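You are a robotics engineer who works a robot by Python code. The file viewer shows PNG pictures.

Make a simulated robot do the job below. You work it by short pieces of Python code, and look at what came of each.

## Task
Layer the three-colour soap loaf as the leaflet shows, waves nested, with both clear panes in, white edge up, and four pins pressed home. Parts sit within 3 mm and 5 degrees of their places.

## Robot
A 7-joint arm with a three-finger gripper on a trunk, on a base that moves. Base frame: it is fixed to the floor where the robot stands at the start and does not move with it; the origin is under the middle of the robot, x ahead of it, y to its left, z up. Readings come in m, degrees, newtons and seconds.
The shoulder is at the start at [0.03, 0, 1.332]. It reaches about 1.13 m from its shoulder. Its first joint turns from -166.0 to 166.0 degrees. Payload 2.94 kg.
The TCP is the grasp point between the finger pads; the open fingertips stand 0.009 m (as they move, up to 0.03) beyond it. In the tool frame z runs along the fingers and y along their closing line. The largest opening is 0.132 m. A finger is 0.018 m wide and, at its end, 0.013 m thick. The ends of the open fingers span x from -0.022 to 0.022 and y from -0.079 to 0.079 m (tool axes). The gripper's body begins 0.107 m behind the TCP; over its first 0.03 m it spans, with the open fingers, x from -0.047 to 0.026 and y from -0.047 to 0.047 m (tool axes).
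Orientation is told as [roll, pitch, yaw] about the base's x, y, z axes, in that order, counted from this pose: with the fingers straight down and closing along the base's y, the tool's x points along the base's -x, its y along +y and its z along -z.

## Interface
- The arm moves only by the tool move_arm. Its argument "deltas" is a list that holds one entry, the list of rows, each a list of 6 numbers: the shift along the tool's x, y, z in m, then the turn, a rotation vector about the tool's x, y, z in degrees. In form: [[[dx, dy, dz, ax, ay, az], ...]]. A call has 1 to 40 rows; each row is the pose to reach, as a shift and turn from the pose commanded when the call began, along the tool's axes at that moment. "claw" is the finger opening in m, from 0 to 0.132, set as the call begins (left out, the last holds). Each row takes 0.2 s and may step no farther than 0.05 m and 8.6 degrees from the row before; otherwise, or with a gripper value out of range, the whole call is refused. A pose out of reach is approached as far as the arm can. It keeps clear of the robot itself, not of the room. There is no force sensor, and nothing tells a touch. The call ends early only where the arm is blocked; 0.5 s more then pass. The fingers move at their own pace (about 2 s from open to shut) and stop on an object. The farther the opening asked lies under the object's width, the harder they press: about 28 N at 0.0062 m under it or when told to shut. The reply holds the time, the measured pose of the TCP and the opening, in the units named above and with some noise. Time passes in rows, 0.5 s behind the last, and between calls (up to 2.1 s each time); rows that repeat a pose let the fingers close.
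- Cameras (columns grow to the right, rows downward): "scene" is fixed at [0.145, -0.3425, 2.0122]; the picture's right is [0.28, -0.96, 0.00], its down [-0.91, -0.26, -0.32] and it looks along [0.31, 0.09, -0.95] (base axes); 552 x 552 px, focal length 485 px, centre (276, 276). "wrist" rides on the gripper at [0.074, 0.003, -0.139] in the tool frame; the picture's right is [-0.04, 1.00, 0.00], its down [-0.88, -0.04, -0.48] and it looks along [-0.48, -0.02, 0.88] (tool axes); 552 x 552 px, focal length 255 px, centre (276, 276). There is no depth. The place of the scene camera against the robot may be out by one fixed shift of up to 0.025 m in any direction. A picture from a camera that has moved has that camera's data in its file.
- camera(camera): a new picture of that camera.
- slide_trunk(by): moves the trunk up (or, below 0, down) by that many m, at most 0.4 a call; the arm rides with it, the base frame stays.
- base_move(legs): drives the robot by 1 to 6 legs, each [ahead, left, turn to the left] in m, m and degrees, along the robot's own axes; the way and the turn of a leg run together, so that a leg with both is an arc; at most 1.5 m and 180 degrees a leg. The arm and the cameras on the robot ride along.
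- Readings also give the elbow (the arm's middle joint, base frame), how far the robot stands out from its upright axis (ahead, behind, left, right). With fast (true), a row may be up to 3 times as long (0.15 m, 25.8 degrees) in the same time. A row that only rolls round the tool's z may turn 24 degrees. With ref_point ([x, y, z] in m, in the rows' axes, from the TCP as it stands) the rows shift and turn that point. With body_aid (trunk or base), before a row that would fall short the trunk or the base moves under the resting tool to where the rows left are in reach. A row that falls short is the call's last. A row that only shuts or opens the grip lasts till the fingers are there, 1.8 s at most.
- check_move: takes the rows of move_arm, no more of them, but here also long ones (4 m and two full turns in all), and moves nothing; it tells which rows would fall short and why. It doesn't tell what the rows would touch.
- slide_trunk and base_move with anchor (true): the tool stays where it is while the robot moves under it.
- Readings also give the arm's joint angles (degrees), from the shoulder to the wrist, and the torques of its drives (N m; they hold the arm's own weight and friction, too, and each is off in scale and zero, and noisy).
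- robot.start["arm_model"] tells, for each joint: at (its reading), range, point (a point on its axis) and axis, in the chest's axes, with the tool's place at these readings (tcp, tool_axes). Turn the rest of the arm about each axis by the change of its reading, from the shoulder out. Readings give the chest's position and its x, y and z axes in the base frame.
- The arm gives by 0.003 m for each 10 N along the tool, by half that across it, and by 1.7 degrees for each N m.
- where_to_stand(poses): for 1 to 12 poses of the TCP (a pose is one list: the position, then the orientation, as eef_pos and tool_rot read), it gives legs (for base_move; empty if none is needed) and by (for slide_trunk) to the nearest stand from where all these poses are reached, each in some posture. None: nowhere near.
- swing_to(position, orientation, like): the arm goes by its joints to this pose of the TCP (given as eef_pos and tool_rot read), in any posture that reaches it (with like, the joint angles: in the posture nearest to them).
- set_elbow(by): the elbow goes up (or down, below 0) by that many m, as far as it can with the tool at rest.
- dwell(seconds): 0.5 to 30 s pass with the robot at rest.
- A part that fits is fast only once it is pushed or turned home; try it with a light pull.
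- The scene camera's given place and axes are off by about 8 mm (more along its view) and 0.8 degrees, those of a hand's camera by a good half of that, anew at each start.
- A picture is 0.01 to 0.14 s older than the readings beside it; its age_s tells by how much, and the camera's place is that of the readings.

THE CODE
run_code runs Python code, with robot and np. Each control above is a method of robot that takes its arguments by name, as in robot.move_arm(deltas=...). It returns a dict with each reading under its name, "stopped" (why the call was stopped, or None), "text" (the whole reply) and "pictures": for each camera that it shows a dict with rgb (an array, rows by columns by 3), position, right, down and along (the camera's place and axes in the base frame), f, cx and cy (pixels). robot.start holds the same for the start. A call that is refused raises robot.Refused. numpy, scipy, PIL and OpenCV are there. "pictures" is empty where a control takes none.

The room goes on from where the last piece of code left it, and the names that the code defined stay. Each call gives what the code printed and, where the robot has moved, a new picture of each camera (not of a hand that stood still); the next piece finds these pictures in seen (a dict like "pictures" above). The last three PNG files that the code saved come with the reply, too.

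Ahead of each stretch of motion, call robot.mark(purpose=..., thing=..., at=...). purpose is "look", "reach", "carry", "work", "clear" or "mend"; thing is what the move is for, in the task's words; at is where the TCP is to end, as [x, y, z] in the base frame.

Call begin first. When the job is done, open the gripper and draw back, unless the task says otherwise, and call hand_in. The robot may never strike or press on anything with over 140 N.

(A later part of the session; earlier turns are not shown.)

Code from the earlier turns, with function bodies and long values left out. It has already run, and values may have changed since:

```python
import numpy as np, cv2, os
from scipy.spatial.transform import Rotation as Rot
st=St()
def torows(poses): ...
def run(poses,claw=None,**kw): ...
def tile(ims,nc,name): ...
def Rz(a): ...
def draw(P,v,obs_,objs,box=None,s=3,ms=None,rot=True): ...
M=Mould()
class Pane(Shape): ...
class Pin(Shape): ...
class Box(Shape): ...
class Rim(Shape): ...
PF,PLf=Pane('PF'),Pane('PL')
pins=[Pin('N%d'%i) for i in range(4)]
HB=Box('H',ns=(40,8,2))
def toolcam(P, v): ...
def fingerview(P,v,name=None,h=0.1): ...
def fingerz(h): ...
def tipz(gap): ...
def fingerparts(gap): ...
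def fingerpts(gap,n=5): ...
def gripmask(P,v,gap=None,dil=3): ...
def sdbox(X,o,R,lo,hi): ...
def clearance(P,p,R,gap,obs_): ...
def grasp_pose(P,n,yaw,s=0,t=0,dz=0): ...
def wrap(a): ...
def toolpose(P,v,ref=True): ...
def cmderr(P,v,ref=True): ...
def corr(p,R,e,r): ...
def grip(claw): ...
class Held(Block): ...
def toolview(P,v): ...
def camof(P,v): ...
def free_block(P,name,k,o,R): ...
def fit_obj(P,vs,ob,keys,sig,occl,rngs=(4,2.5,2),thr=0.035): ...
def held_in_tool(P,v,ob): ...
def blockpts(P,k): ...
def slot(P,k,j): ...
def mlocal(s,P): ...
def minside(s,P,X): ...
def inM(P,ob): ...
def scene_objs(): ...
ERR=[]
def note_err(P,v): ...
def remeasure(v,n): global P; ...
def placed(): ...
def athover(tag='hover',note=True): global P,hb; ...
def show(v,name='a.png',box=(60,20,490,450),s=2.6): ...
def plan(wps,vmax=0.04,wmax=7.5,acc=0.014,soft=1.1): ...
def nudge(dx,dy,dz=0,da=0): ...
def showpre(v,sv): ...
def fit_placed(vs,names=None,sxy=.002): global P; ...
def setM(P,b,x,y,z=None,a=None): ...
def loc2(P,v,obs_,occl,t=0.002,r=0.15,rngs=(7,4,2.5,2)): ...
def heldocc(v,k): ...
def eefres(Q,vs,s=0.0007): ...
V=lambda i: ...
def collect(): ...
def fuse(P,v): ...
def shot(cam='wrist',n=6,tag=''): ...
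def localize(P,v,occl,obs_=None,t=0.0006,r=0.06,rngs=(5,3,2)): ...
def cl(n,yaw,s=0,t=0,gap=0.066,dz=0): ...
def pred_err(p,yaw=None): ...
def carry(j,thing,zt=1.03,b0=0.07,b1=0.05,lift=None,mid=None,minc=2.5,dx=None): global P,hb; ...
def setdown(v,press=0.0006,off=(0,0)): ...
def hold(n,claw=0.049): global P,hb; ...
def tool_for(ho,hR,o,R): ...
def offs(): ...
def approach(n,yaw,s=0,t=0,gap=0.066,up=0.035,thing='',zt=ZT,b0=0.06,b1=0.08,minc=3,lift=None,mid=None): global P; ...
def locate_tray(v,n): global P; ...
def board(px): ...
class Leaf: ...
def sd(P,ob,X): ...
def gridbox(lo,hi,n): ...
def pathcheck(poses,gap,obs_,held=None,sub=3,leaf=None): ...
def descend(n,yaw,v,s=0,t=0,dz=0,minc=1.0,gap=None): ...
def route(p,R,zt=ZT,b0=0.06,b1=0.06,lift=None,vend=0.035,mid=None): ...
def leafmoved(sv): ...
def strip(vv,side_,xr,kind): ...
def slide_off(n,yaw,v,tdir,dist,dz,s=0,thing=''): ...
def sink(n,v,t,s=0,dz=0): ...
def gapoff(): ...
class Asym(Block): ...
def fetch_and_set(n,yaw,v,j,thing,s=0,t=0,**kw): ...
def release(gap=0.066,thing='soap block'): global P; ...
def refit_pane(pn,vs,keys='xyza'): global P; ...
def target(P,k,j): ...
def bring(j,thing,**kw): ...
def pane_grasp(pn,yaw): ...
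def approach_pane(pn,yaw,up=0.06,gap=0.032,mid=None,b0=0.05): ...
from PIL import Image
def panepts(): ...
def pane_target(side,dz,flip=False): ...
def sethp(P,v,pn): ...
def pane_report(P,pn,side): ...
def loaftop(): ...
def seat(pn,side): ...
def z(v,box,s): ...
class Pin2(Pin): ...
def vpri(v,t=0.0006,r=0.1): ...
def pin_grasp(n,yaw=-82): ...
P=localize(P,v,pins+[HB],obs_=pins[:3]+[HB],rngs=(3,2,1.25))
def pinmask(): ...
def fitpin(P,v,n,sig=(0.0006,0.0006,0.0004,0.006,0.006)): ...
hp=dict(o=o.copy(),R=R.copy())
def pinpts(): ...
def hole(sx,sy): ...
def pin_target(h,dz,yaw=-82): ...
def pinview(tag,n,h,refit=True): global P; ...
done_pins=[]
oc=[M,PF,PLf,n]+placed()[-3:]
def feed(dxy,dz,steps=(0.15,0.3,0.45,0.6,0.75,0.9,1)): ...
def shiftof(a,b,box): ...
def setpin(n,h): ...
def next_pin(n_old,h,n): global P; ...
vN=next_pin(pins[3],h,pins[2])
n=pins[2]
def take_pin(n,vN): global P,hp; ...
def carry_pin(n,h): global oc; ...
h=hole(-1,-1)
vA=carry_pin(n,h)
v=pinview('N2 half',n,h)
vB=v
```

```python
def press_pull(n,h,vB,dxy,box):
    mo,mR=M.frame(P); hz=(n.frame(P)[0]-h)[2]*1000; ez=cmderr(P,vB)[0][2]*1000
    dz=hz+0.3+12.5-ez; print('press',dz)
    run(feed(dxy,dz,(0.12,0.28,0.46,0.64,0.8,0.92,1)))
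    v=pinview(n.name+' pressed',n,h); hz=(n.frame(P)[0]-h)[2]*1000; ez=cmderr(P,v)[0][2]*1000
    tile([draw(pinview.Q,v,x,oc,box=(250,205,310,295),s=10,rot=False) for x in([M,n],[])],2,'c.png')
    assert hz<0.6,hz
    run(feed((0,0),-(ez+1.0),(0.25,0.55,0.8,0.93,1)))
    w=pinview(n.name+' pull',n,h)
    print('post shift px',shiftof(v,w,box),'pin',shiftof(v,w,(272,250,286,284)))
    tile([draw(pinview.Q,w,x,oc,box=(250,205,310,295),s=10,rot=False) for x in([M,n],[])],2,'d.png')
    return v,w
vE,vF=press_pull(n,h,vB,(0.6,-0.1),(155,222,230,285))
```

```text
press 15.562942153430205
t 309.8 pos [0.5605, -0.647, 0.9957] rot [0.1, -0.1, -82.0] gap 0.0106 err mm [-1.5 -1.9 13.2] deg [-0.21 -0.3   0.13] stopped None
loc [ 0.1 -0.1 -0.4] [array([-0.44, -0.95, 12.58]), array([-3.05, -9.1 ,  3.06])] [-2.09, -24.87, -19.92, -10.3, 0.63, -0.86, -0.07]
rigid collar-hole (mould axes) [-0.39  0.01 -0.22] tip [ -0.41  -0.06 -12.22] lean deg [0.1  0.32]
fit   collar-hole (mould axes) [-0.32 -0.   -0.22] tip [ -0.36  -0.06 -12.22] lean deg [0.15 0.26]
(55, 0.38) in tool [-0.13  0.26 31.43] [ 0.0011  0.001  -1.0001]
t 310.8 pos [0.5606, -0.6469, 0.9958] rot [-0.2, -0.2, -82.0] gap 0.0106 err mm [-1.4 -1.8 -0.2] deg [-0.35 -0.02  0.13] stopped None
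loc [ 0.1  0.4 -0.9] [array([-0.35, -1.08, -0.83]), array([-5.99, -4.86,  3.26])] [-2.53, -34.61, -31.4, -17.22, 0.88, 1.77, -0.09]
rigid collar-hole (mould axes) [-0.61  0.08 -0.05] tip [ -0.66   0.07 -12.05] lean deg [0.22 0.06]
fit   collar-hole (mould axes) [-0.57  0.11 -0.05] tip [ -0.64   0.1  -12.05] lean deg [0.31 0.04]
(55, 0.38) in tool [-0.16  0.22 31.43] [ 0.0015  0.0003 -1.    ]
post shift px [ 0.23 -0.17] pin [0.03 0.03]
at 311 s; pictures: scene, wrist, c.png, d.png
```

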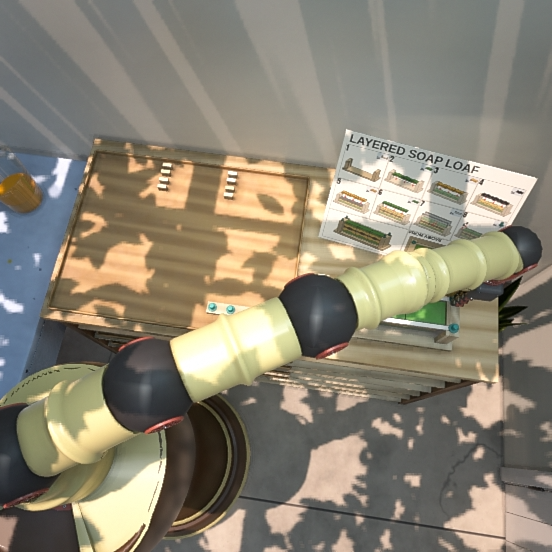

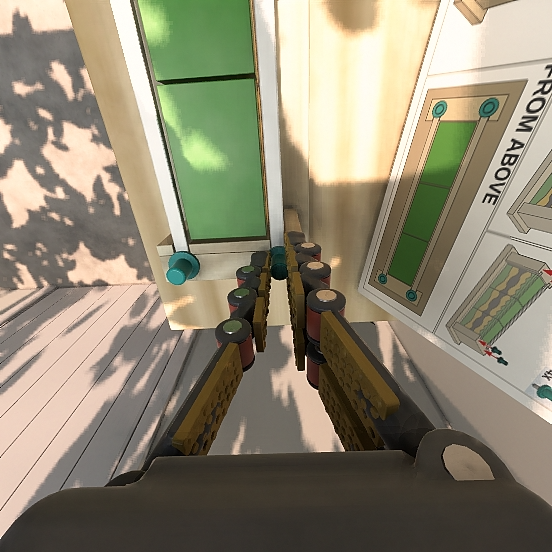

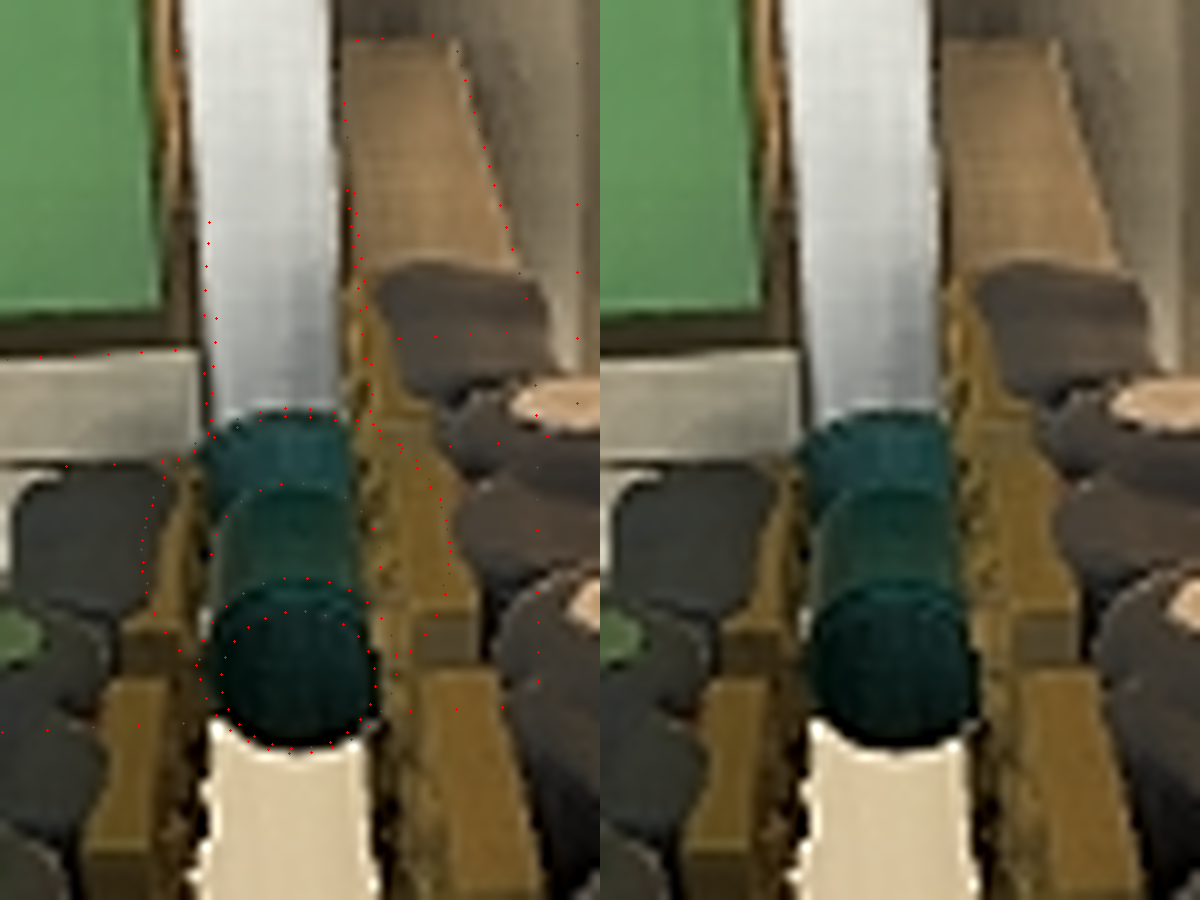

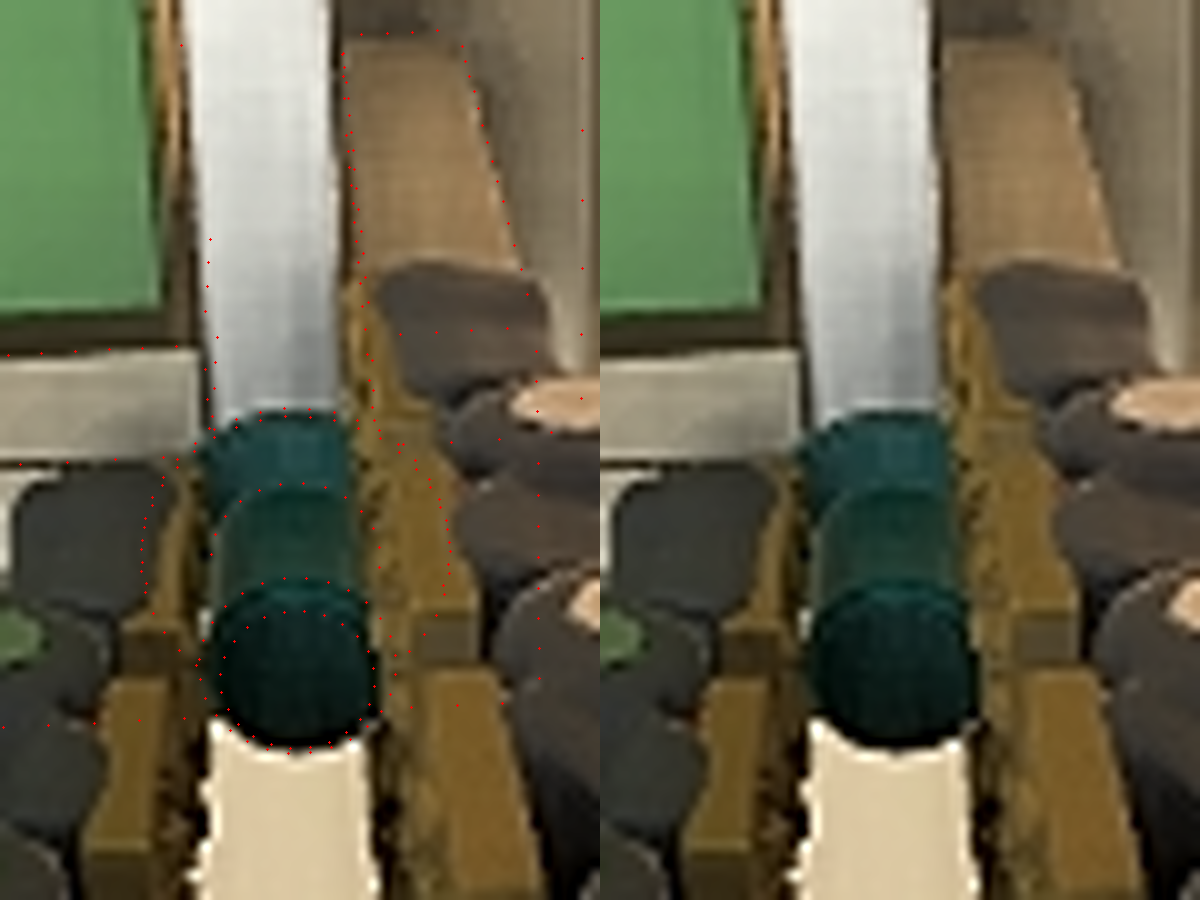

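```python
vN=next_pin(pins[2],h,pins[1]); n=pins[1]
w=next_pin.rel
P=localize(P,w,[M,PF,PLf]+done_pins+placed()[-3:],obs_=[M]+placed()[-3:],rngs=(4,2.5,1.5))
Image.fromarray(draw(P,w,done_pins,done_pins,box=(150,215,330,305),s=6,rot=False)).save('c.png')
```

```text
t 311.9 pos [0.5601, -0.6447, 0.9988] rot [-0.2, -0.1, -82.0] gap 0.0261 err mm [-1.9  0.4  2.8] deg [-0.25 -0.01  0.13] stopped None
leaflet clearance (116.9, 'leaflet', 0)
19 [(5.3, 'N2', 0), (7.7, 'mould', 0), (12.3, 'PL', 0), (13.3, 'G5cm', 0)]
t 316.8 pos [0.4128, -0.1491, 0.9391] rot [-0.1, 0.0, -82.0] gap 0.0261 err mm [-1.3  0.1 -0.1] deg [-0.22 -0.08  0.13] stopped None
[-0.7  0.3  0.3] [array([-1.07,  0.97,  0.78]), array([-4.14, -3.18,  4.95])]
pin in tool [-0.3916  0.7316 61.2656]
(array([0., 0.]), array([ 0., -0.]))
at 317 s; pictures: scene, wrist, a.png, b.png, c.png
```

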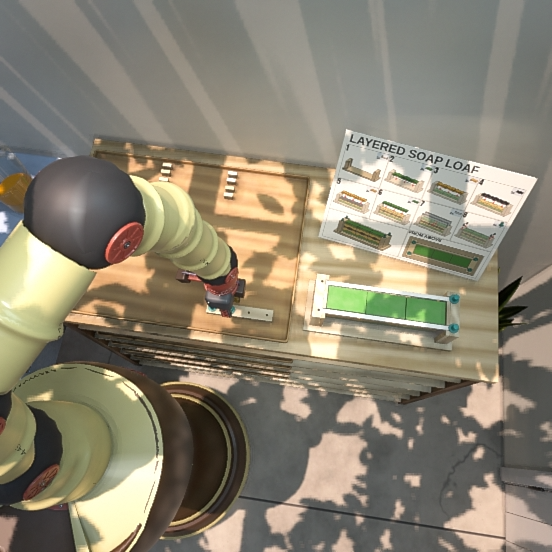

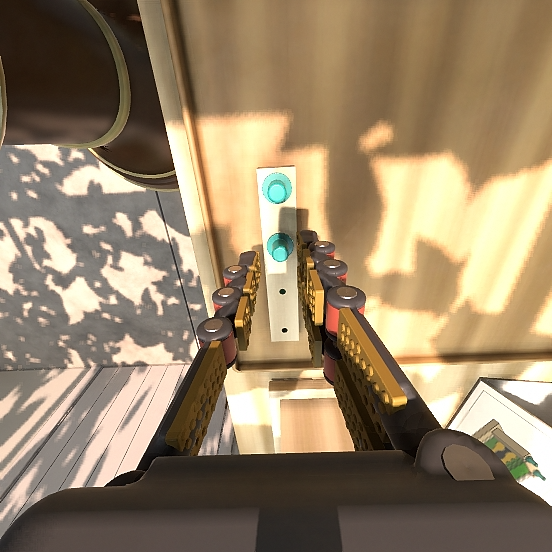

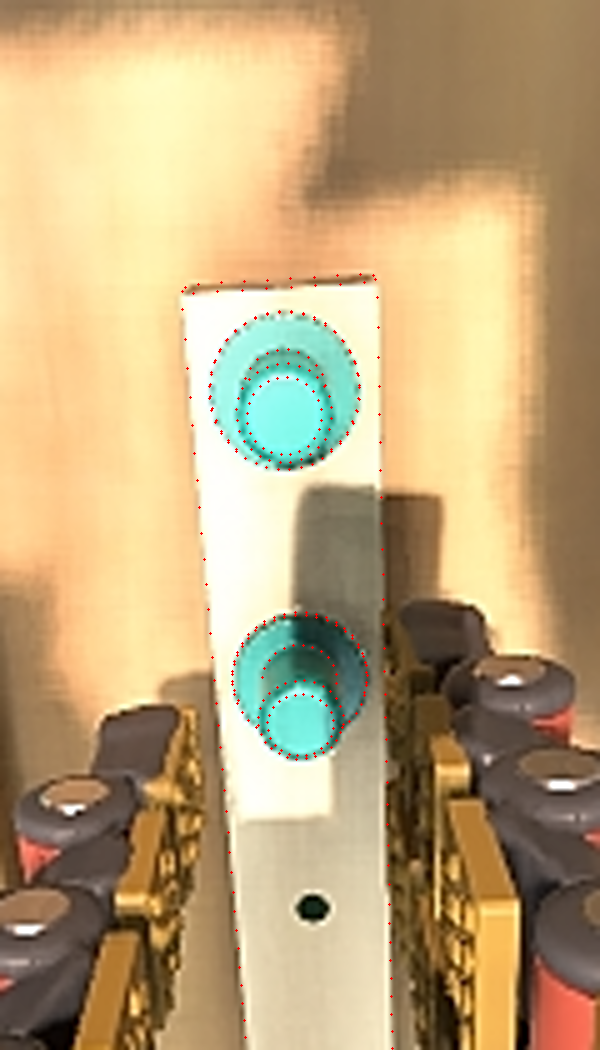

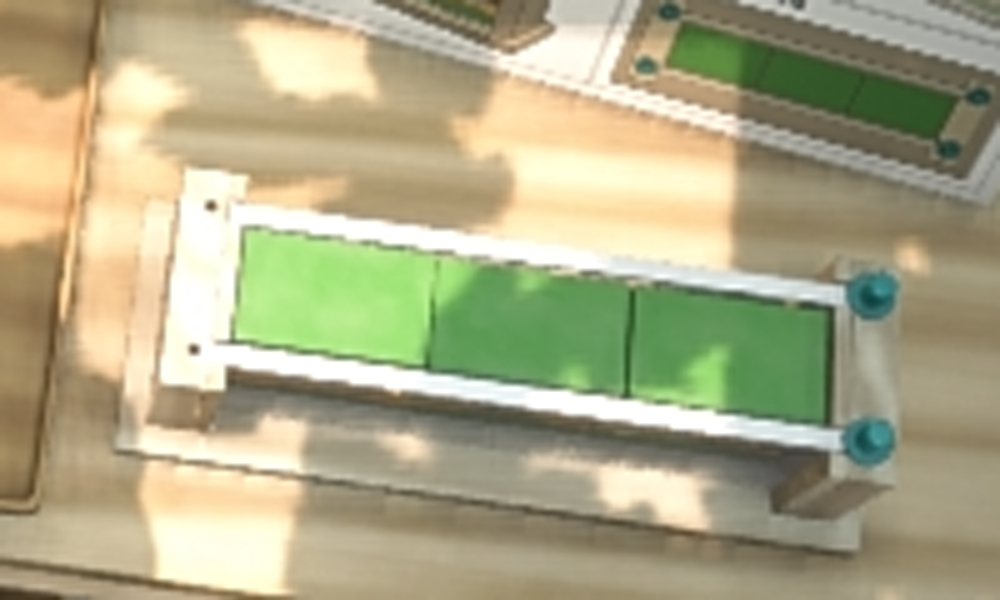

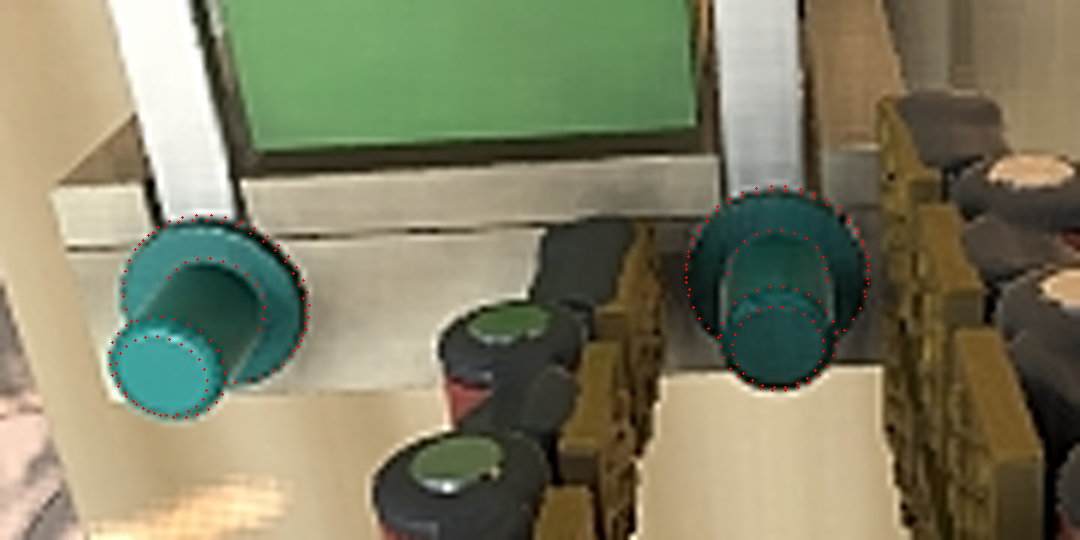

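```python
vG=take_pin(n,vN)
```

```text
leaflet clearance (261.8, 'leaflet', 4)
5 [(3.0, 'H', 4), (5.5, 'N1', 1), (17.3, 'N0', 1), (30.9, 'rim', 4)]
t 318.3 pos [0.413, -0.1499, 0.9111] rot [-0.1, 0.0, -82.0] gap 0.0261 err mm [-1.5 -0.6  1.2] deg [-0.24 -0.08  0.23] stopped None
[0.  0.8 0.1] [array([-0.58,  0.27,  1.04]), array([-4.25, -4.39,  6.84])]
pin in tool [ 0.4215 -0.0948 32.1985] [-0.0005  0.0012 -1.    ]
t 319.7 pos [0.4124, -0.1486, 0.911] rot [-0.3, 0.0, -82.2] gap 0.0112 err mm [-1.7  0.1  1.1] deg [-0.27  0.12  0.03] stopped None
[-0.1  0.3 -0.2] [array([-0.77,  0.35,  0.97]), array([-2.79, -2.58,  0.31])]
(54, 0.42) [-0.5004  0.0496 32.0853] [ 0.002  -0.0015 -1.    ]
at 320 s; pictures: scene, wrist, a.png
```

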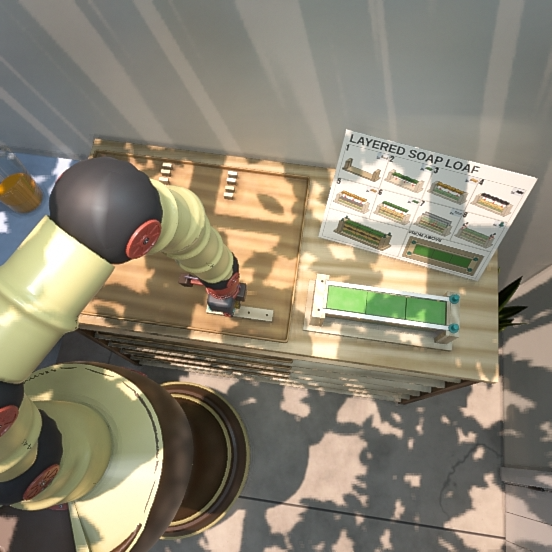

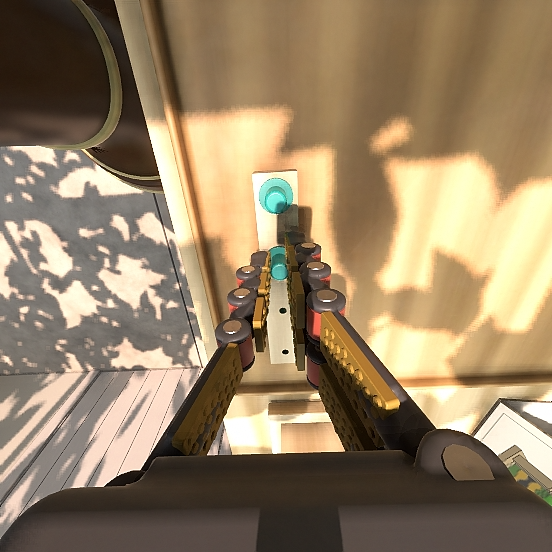

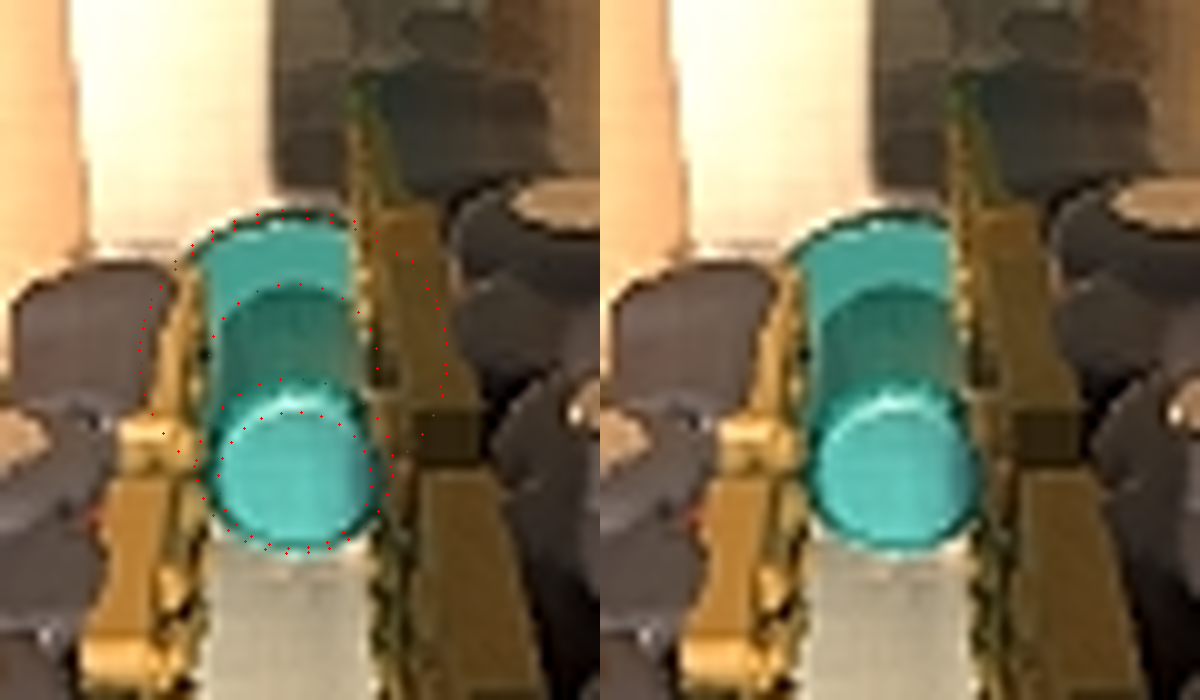

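```python
hp['o'][:2]=[-0.0003,0.0002]; hp['R']=Rot.from_rotvec([np.pi,0,0]).as_matrix()
h=hole(1,-1)
vA=carry_pin(n,h); v=vA
Image.fromarray(draw(pinview.Q,v,oc,oc,box=(140,150,350,330),s=5.5,rot=False)).save('a.png')
tile([draw(pinview.Q,v,x,oc,box=(250,205,310,295),s=10,rot=False) for x in([M,n],[])],2,'c.png')
```

```text
[-1.5793  0.6142  1.6177] [-1.7341 -1.8295  2.2359]
leaflet clearance (169.0, 'leaflet', 14)
15 [(2.8, 'mould', 14), (7.3, 'PL', 14), (15.1, 'N0', 1), (17.5, 'G5bm', 14)]
t 323.0 pos [0.5195, -0.3468, 1.011] rot [-0.2, 0.1, -82.2] gap 0.0112 err mm [-1.1 -1.6  0.9] deg [-0.03  0.11 -0.07] stopped None
loc [0.3 0.2 0.4] [array([-0.02, -1.5 ,  2.27]), array([-1.18, -2.5 , -0.54])] [-1.24, -24.65, -25.38, -12.43, 0.06, 0.05, -0.01]
rigid collar-hole (mould axes) [-2.3  -1.28 16.45] tip [-2.29 -1.28  4.45] lean deg [-0.03  0.04]
fit   collar-hole (mould axes) [-2.54 -1.27 16.51] tip [-2.56 -1.29  4.51] lean deg [0.07 0.08]
(53, 0.4) in tool [-0.54  0.2  32.03] [ 0.0016 -0.0007 -1.    ]
at 323 s; pictures: scene, wrist, a.png, c.png
```

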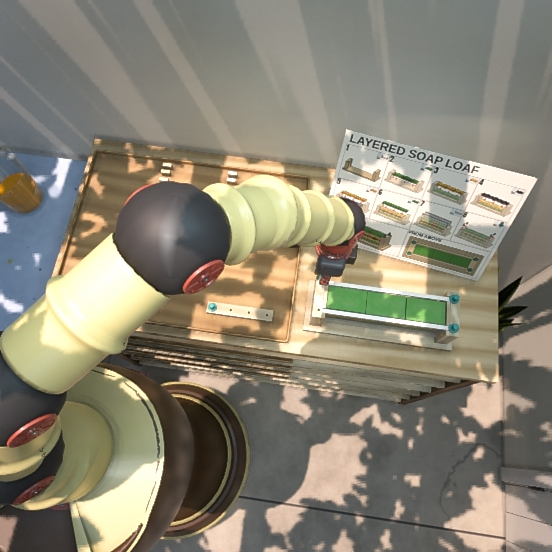

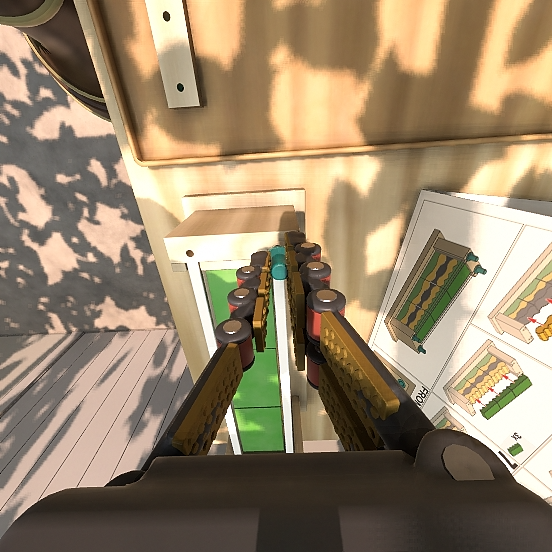

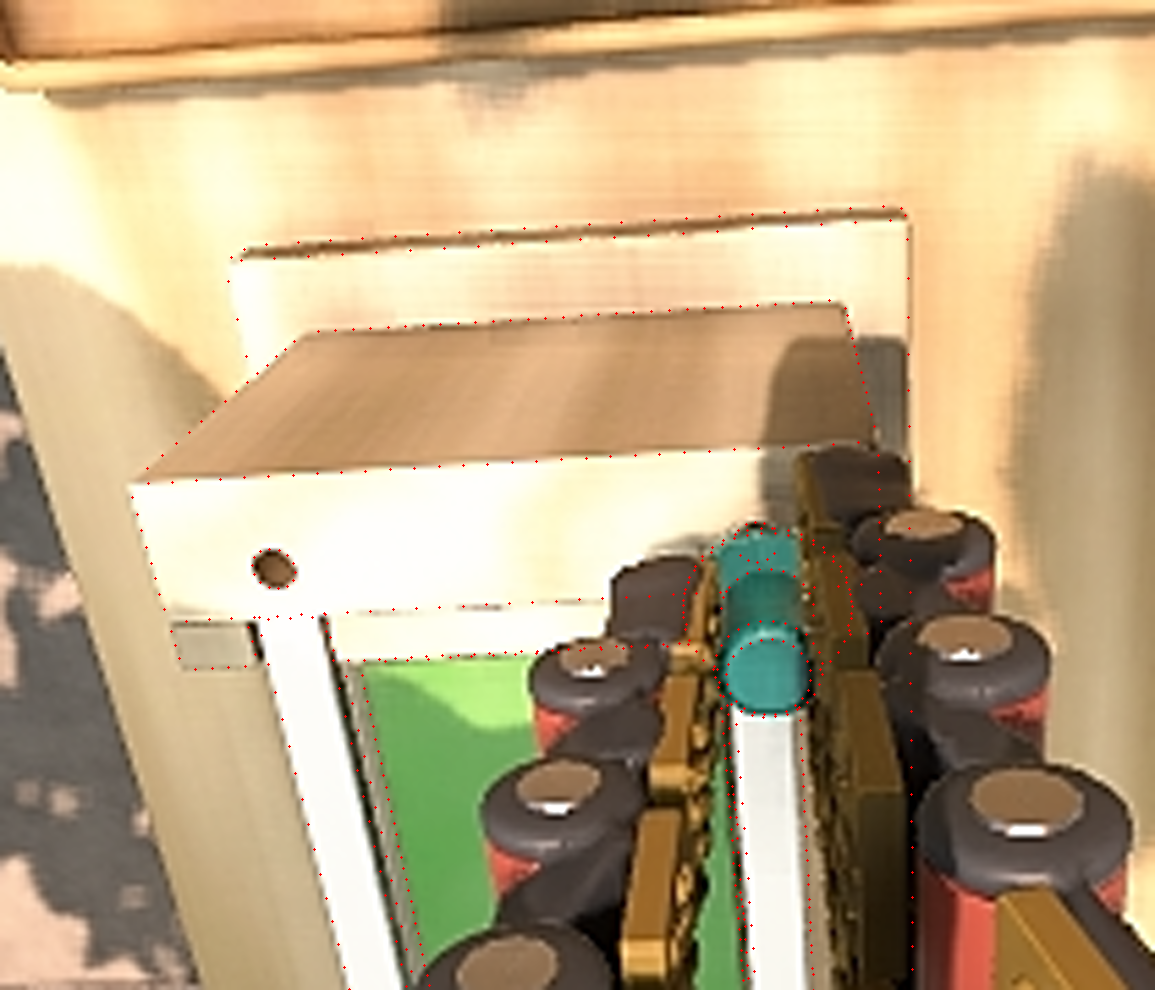

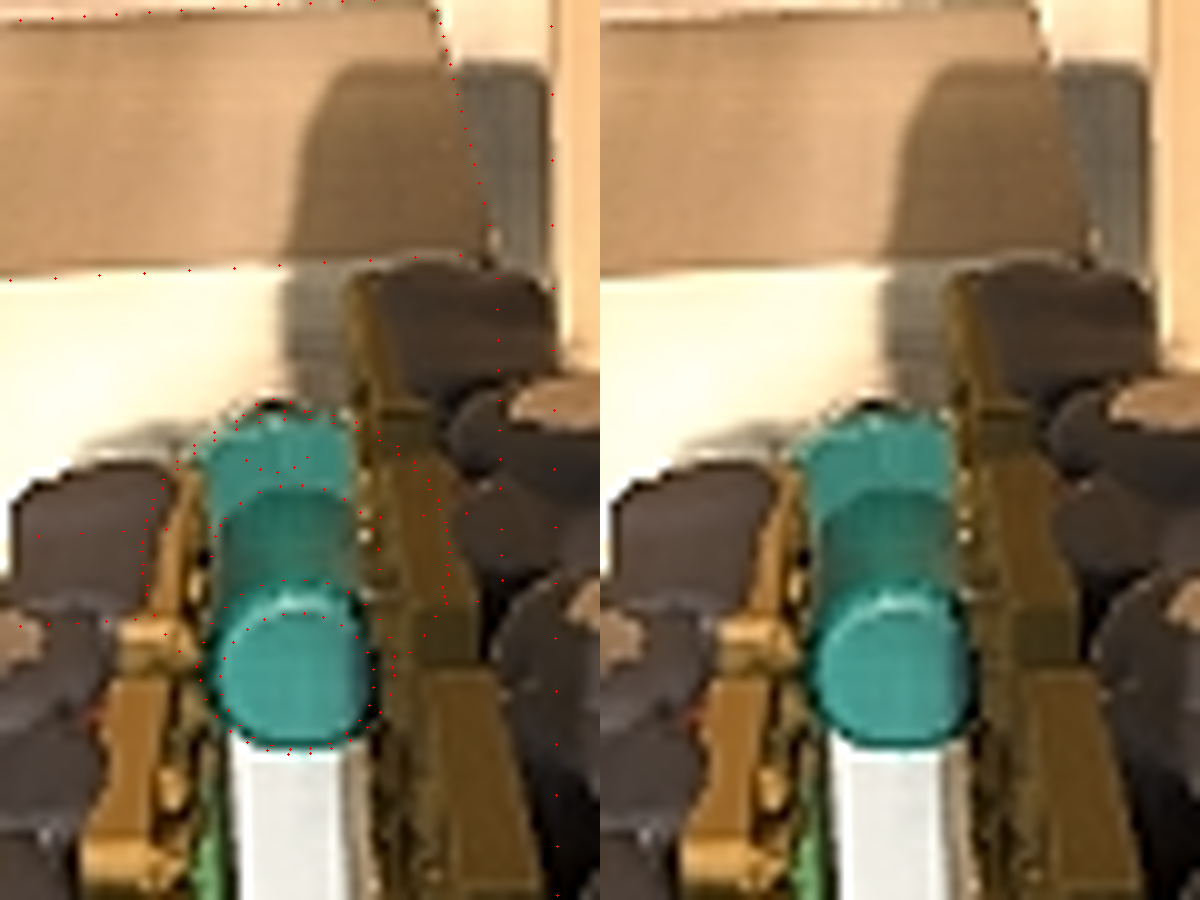

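```python
mo,mR=M.frame(P); d=mR@[0.0021,0.0011,0]
run([(st.p+0.6*d+[0,0,-0.001],st.R),(st.p+d+[0,0,-0.0022],st.R)])
v=pinview('N1 hover2',n,h); vA2=v
tile([draw(pinview.Q,v,x,oc,box=(250,205,310,295),s=10,rot=False) for x in([M,n],[])],2,'c.png')
```

```text
t 323.9 pos [0.5172, -0.3425, 1.01] rot [-0.2, 0.0, -82.2] gap 0.0112 err mm [-2.   0.8  2.1] deg [-0.13  0.09 -0.07] stopped None
loc [ 0.4  0.1 -0.2] [array([-0.3 ,  0.07,  2.16]), array([-2.39, -2.27, -1.21])] [-0.57, -24.33, -26.37, -13.44, 0.07, 0.26, -0.06]
rigid collar-hole (mould axes) [ 1.36 -0.1  14.14] tip [ 1.35 -0.1   2.14] lean deg [0.05 0.02]
fit   collar-hole (mould axes) [ 1.11 -0.2  14.2 ] tip [ 1.08 -0.2   2.2 ] lean deg [ 0.14 -0.03]
(53, 0.37) in tool [-0.56  0.31 32.03] [ 0.0018  0.0008 -1.    ]
at 324 s; pictures: scene, wrist, c.png
```

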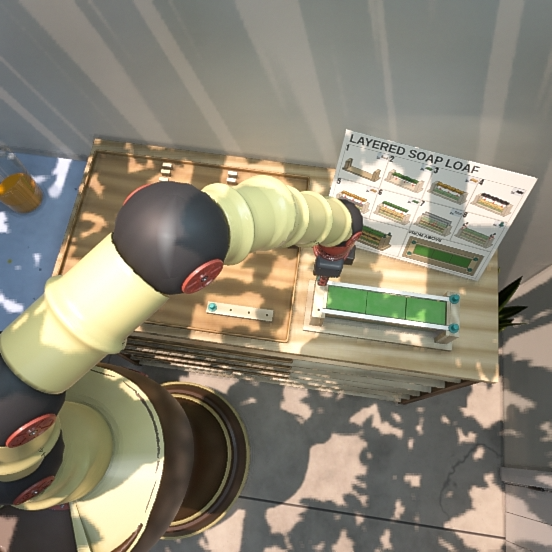

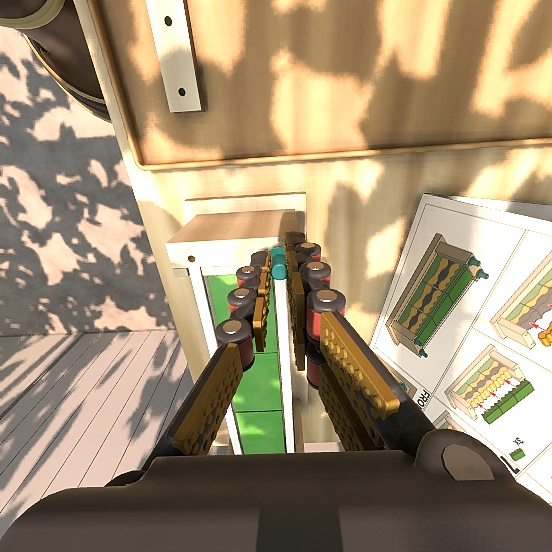

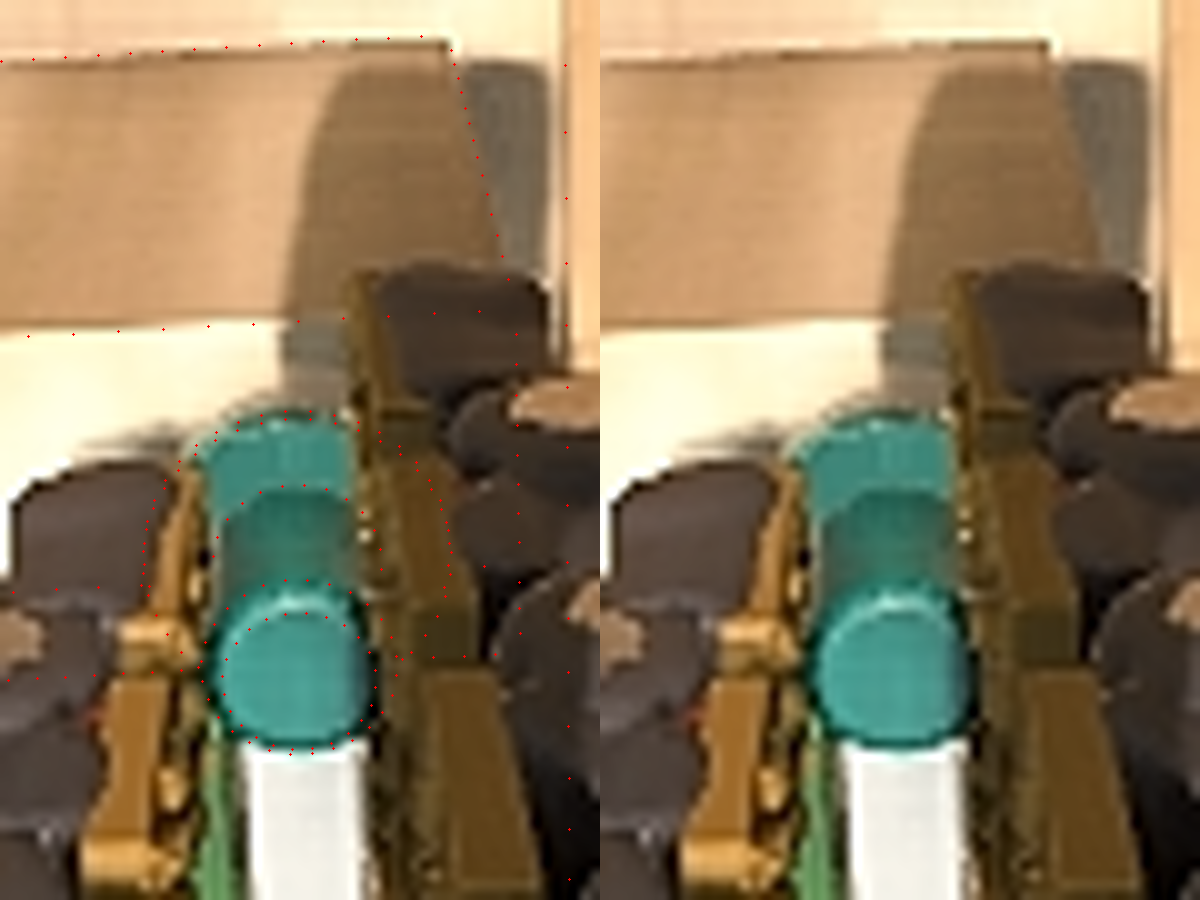

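```python
ERR.pop(); note_err(P,vA2)
robot.mark(purpose='work',thing='pin',at=[float(x) for x in pin_target(h,0.0)[0]])
run(feed((-1.15,0.1),9.7,(0.03,0.12,0.28,0.48,0.7,0.9,1)))
v=pinview('N1 half',n,h); vB=v
tile([draw(pinview.Q,v,x,oc,box=(250,205,310,295),s=10,rot=False) for x in([M,n],[])],2,'c.png')
```

```text
t 325.7 pos [0.5196, -0.3448, 1.002] rot [0.0, 0.2, -82.2] gap 0.0112 err mm [ 0.3 -0.4  3.8] deg [ 0.1  -0.08 -0.07] stopped None
loc [-0.8 -0.1  0.1] [array([-0.25, -0.71,  3.58]), array([ 1.87, -2.74, -0.61])] [0.03, -22.72, -23.77, -12.35, -0.14, -0.28, -0.07]
rigid collar-hole (mould axes) [-0.44  0.03  5.86] tip [-0.4   0.01 -6.14] lean deg [-0.19  0.08]
fit   collar-hole (mould axes) [-0.69  0.02  5.92] tip [-0.67 -0.   -6.08] lean deg [-0.11  0.11]
(55, 0.4) in tool [-0.56  0.21 32.02] [ 0.0016 -0.0006 -1.    ]
at 326 s; pictures: scene, wrist, c.png
```

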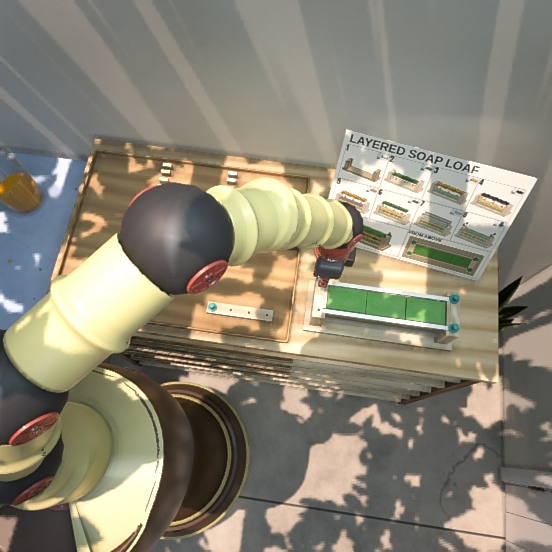

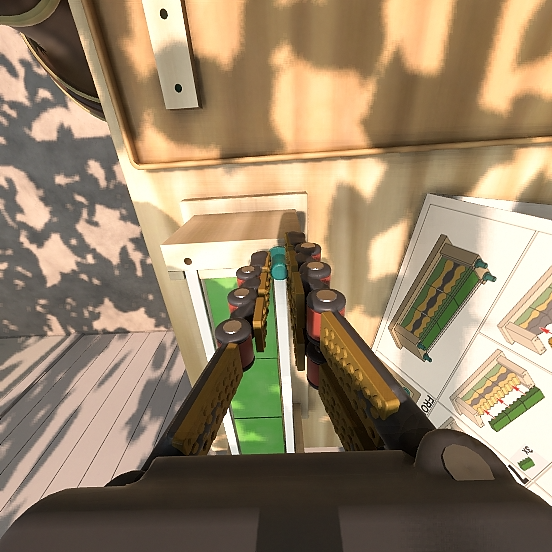

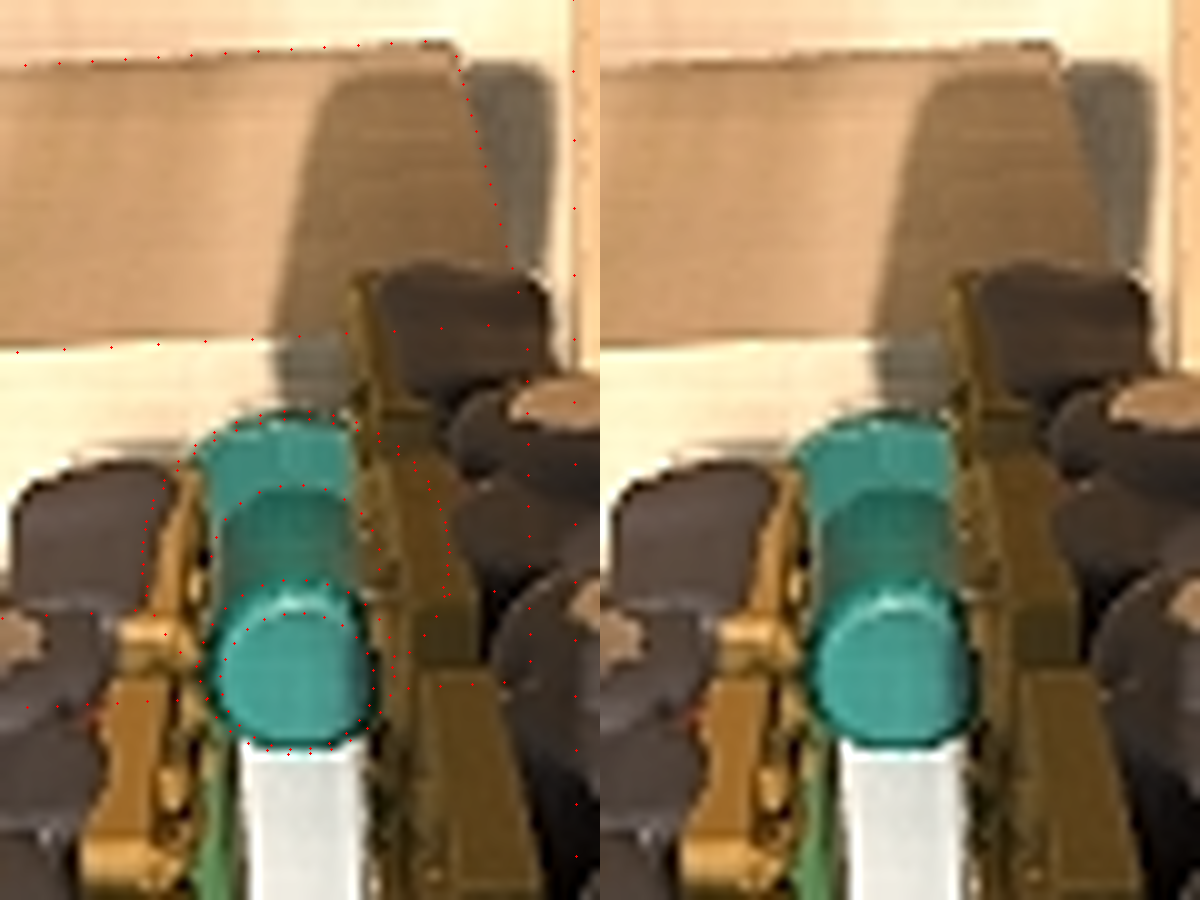

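```python
vE,vF=press_pull(n,h,vB,(0.0,0.0),(150,232,230,290))
```

```text
press 15.08151179530367
t 327.2 pos [0.5175, -0.3451, 0.9968] rot [-0.1, 0.0, -82.2] gap 0.0106 err mm [-1.8 -0.7 13.7] deg [-0.11 -0.01 -0.07] stopped None
loc [ 0.5 -0.8 -0.4] [array([-0.05, -0.48, 12.88]), array([-1.23, -2.12, -1.32])] [-2.24, -16.04, -16.27, -8.49, 0.24, -1.75, -0.08]
rigid collar-hole (mould axes) [-0.34 -0.18  0.08] tip [ -0.34  -0.18 -11.92] lean deg [-0.02  0.02]
fit   collar-hole (mould axes) [-0.52 -0.25  0.14] tip [ -0.52  -0.25 -11.86] lean deg [0.03 0.01]
(55, 0.37) in tool [-0.48  0.28 32.02] [ 0.0011  0.0001 -1.    ]
t 328.3 pos [0.5174, -0.3451, 0.9969] rot [-0.1, 0.0, -82.2] gap 0.0106 err mm [-1.9 -0.7 -0.1] deg [-0.11 -0.01 -0.07] stopped None
loc [ 0.5 -0.7 -0.3] [array([-0.08, -0.48, -0.74]), array([-0.78, -2.37, -1.23])] [-0.27, -25.72, -26.51, -12.83, 0.07, 0.6, -0.1]
rigid collar-hole (mould axes) [-0.32 -0.15  0.34] tip [ -0.31  -0.16 -11.66] lean deg [-0.05  0.04]
fit   collar-hole (mould axes) [-0.5  -0.03  0.4 ] tip [ -0.51  -0.05 -11.6 ] lean deg [0.02 0.1 ]
(55, 0.41) in tool [-0.48  0.08 32.02] [ 0.0013 -0.001  -1.    ]
post shift px [ 0.15 -0.01] pin [-0.01 -0.02]
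at 328 s; pictures: scene, wrist, c.png, d.png
```

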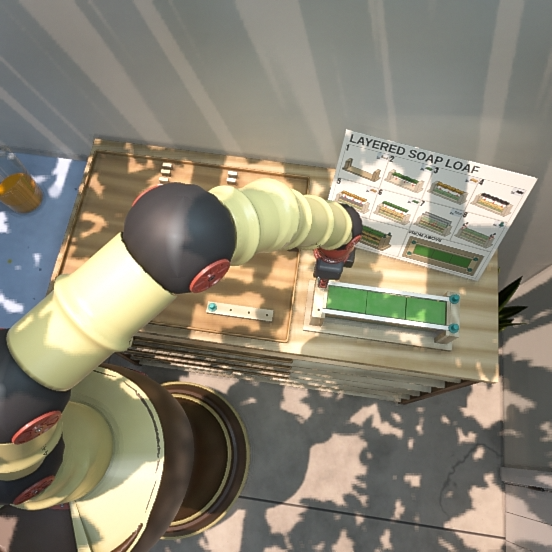

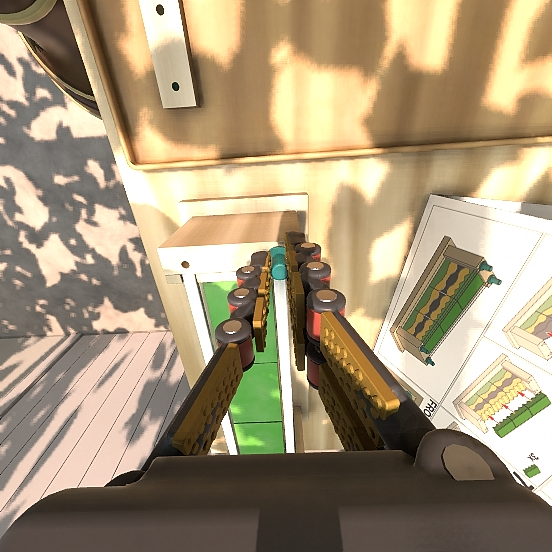

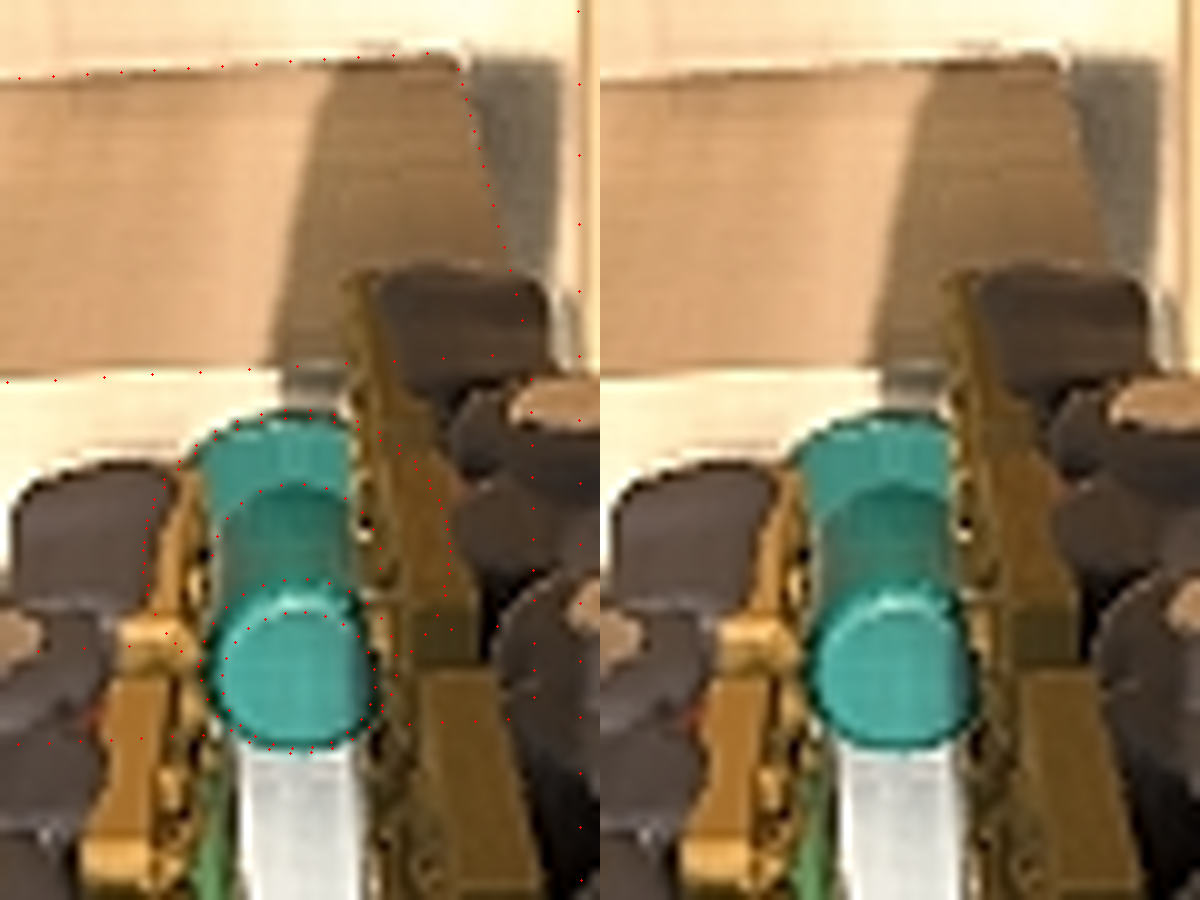

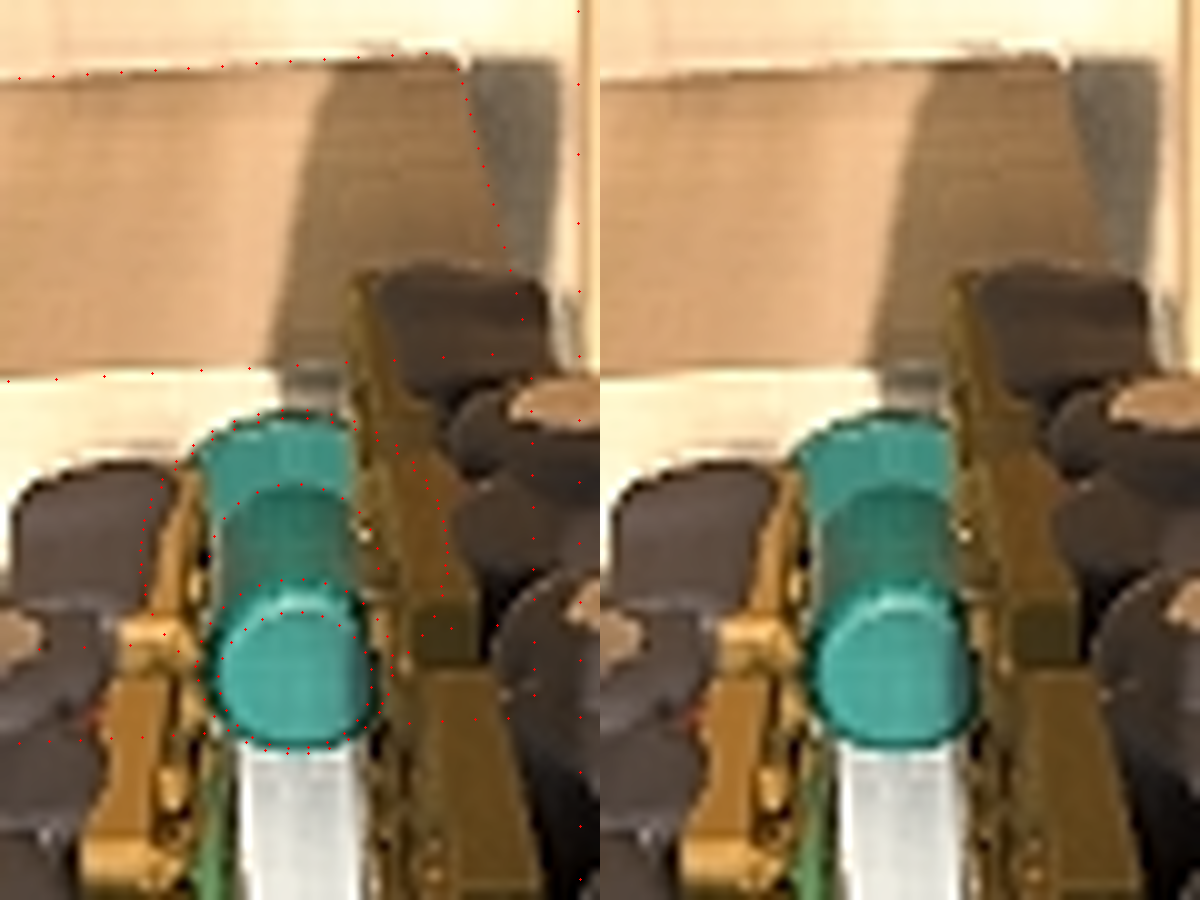

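```python
vN=next_pin(pins[1],h,pins[0]); n=pins[0]
w=next_pin.rel
P=localize(P,w,[M,PF,PLf]+done_pins+placed()[-3:],obs_=[M]+placed()[-3:],rngs=(4,2.5,1.5))
Image.fromarray(draw(P,w,done_pins+[M],done_pins+[M],box=(150,215,330,305),s=6,rot=False)).save('c.png')
```

```text
t 330.0 pos [0.5181, -0.3442, 0.9985] rot [-0.1, 0.1, -82.2] gap 0.026 err mm [-1.2  0.2  1.5] deg [-0.01  0.01 -0.07] stopped None
leaflet clearance (157.7, 'leaflet', 0)
14 [(4.5, 'N1', 1), (7.9, 'mould', 0), (11.8, 'PL', 0), (13.6, 'N0', 13)]
t 333.7 pos [0.4072, -0.1037, 0.9399] rot [-0.2, 0.1, -82.2] gap 0.026 err mm [-0.5  0.9  0.3] deg [-0.17  0.02 -0.04] stopped None
[-0.9  0.1 -0.1] [array([0.27, 1.08, 1.06]), array([-4.63, -3.47,  0.42])]
pin in tool [-0.355  -0.6374 61.9976]
(array([-0.  ,  0.01]), array([0.01, 0.  ]))
at 334 s; pictures: scene, wrist, a.png, b.png, c.png
```

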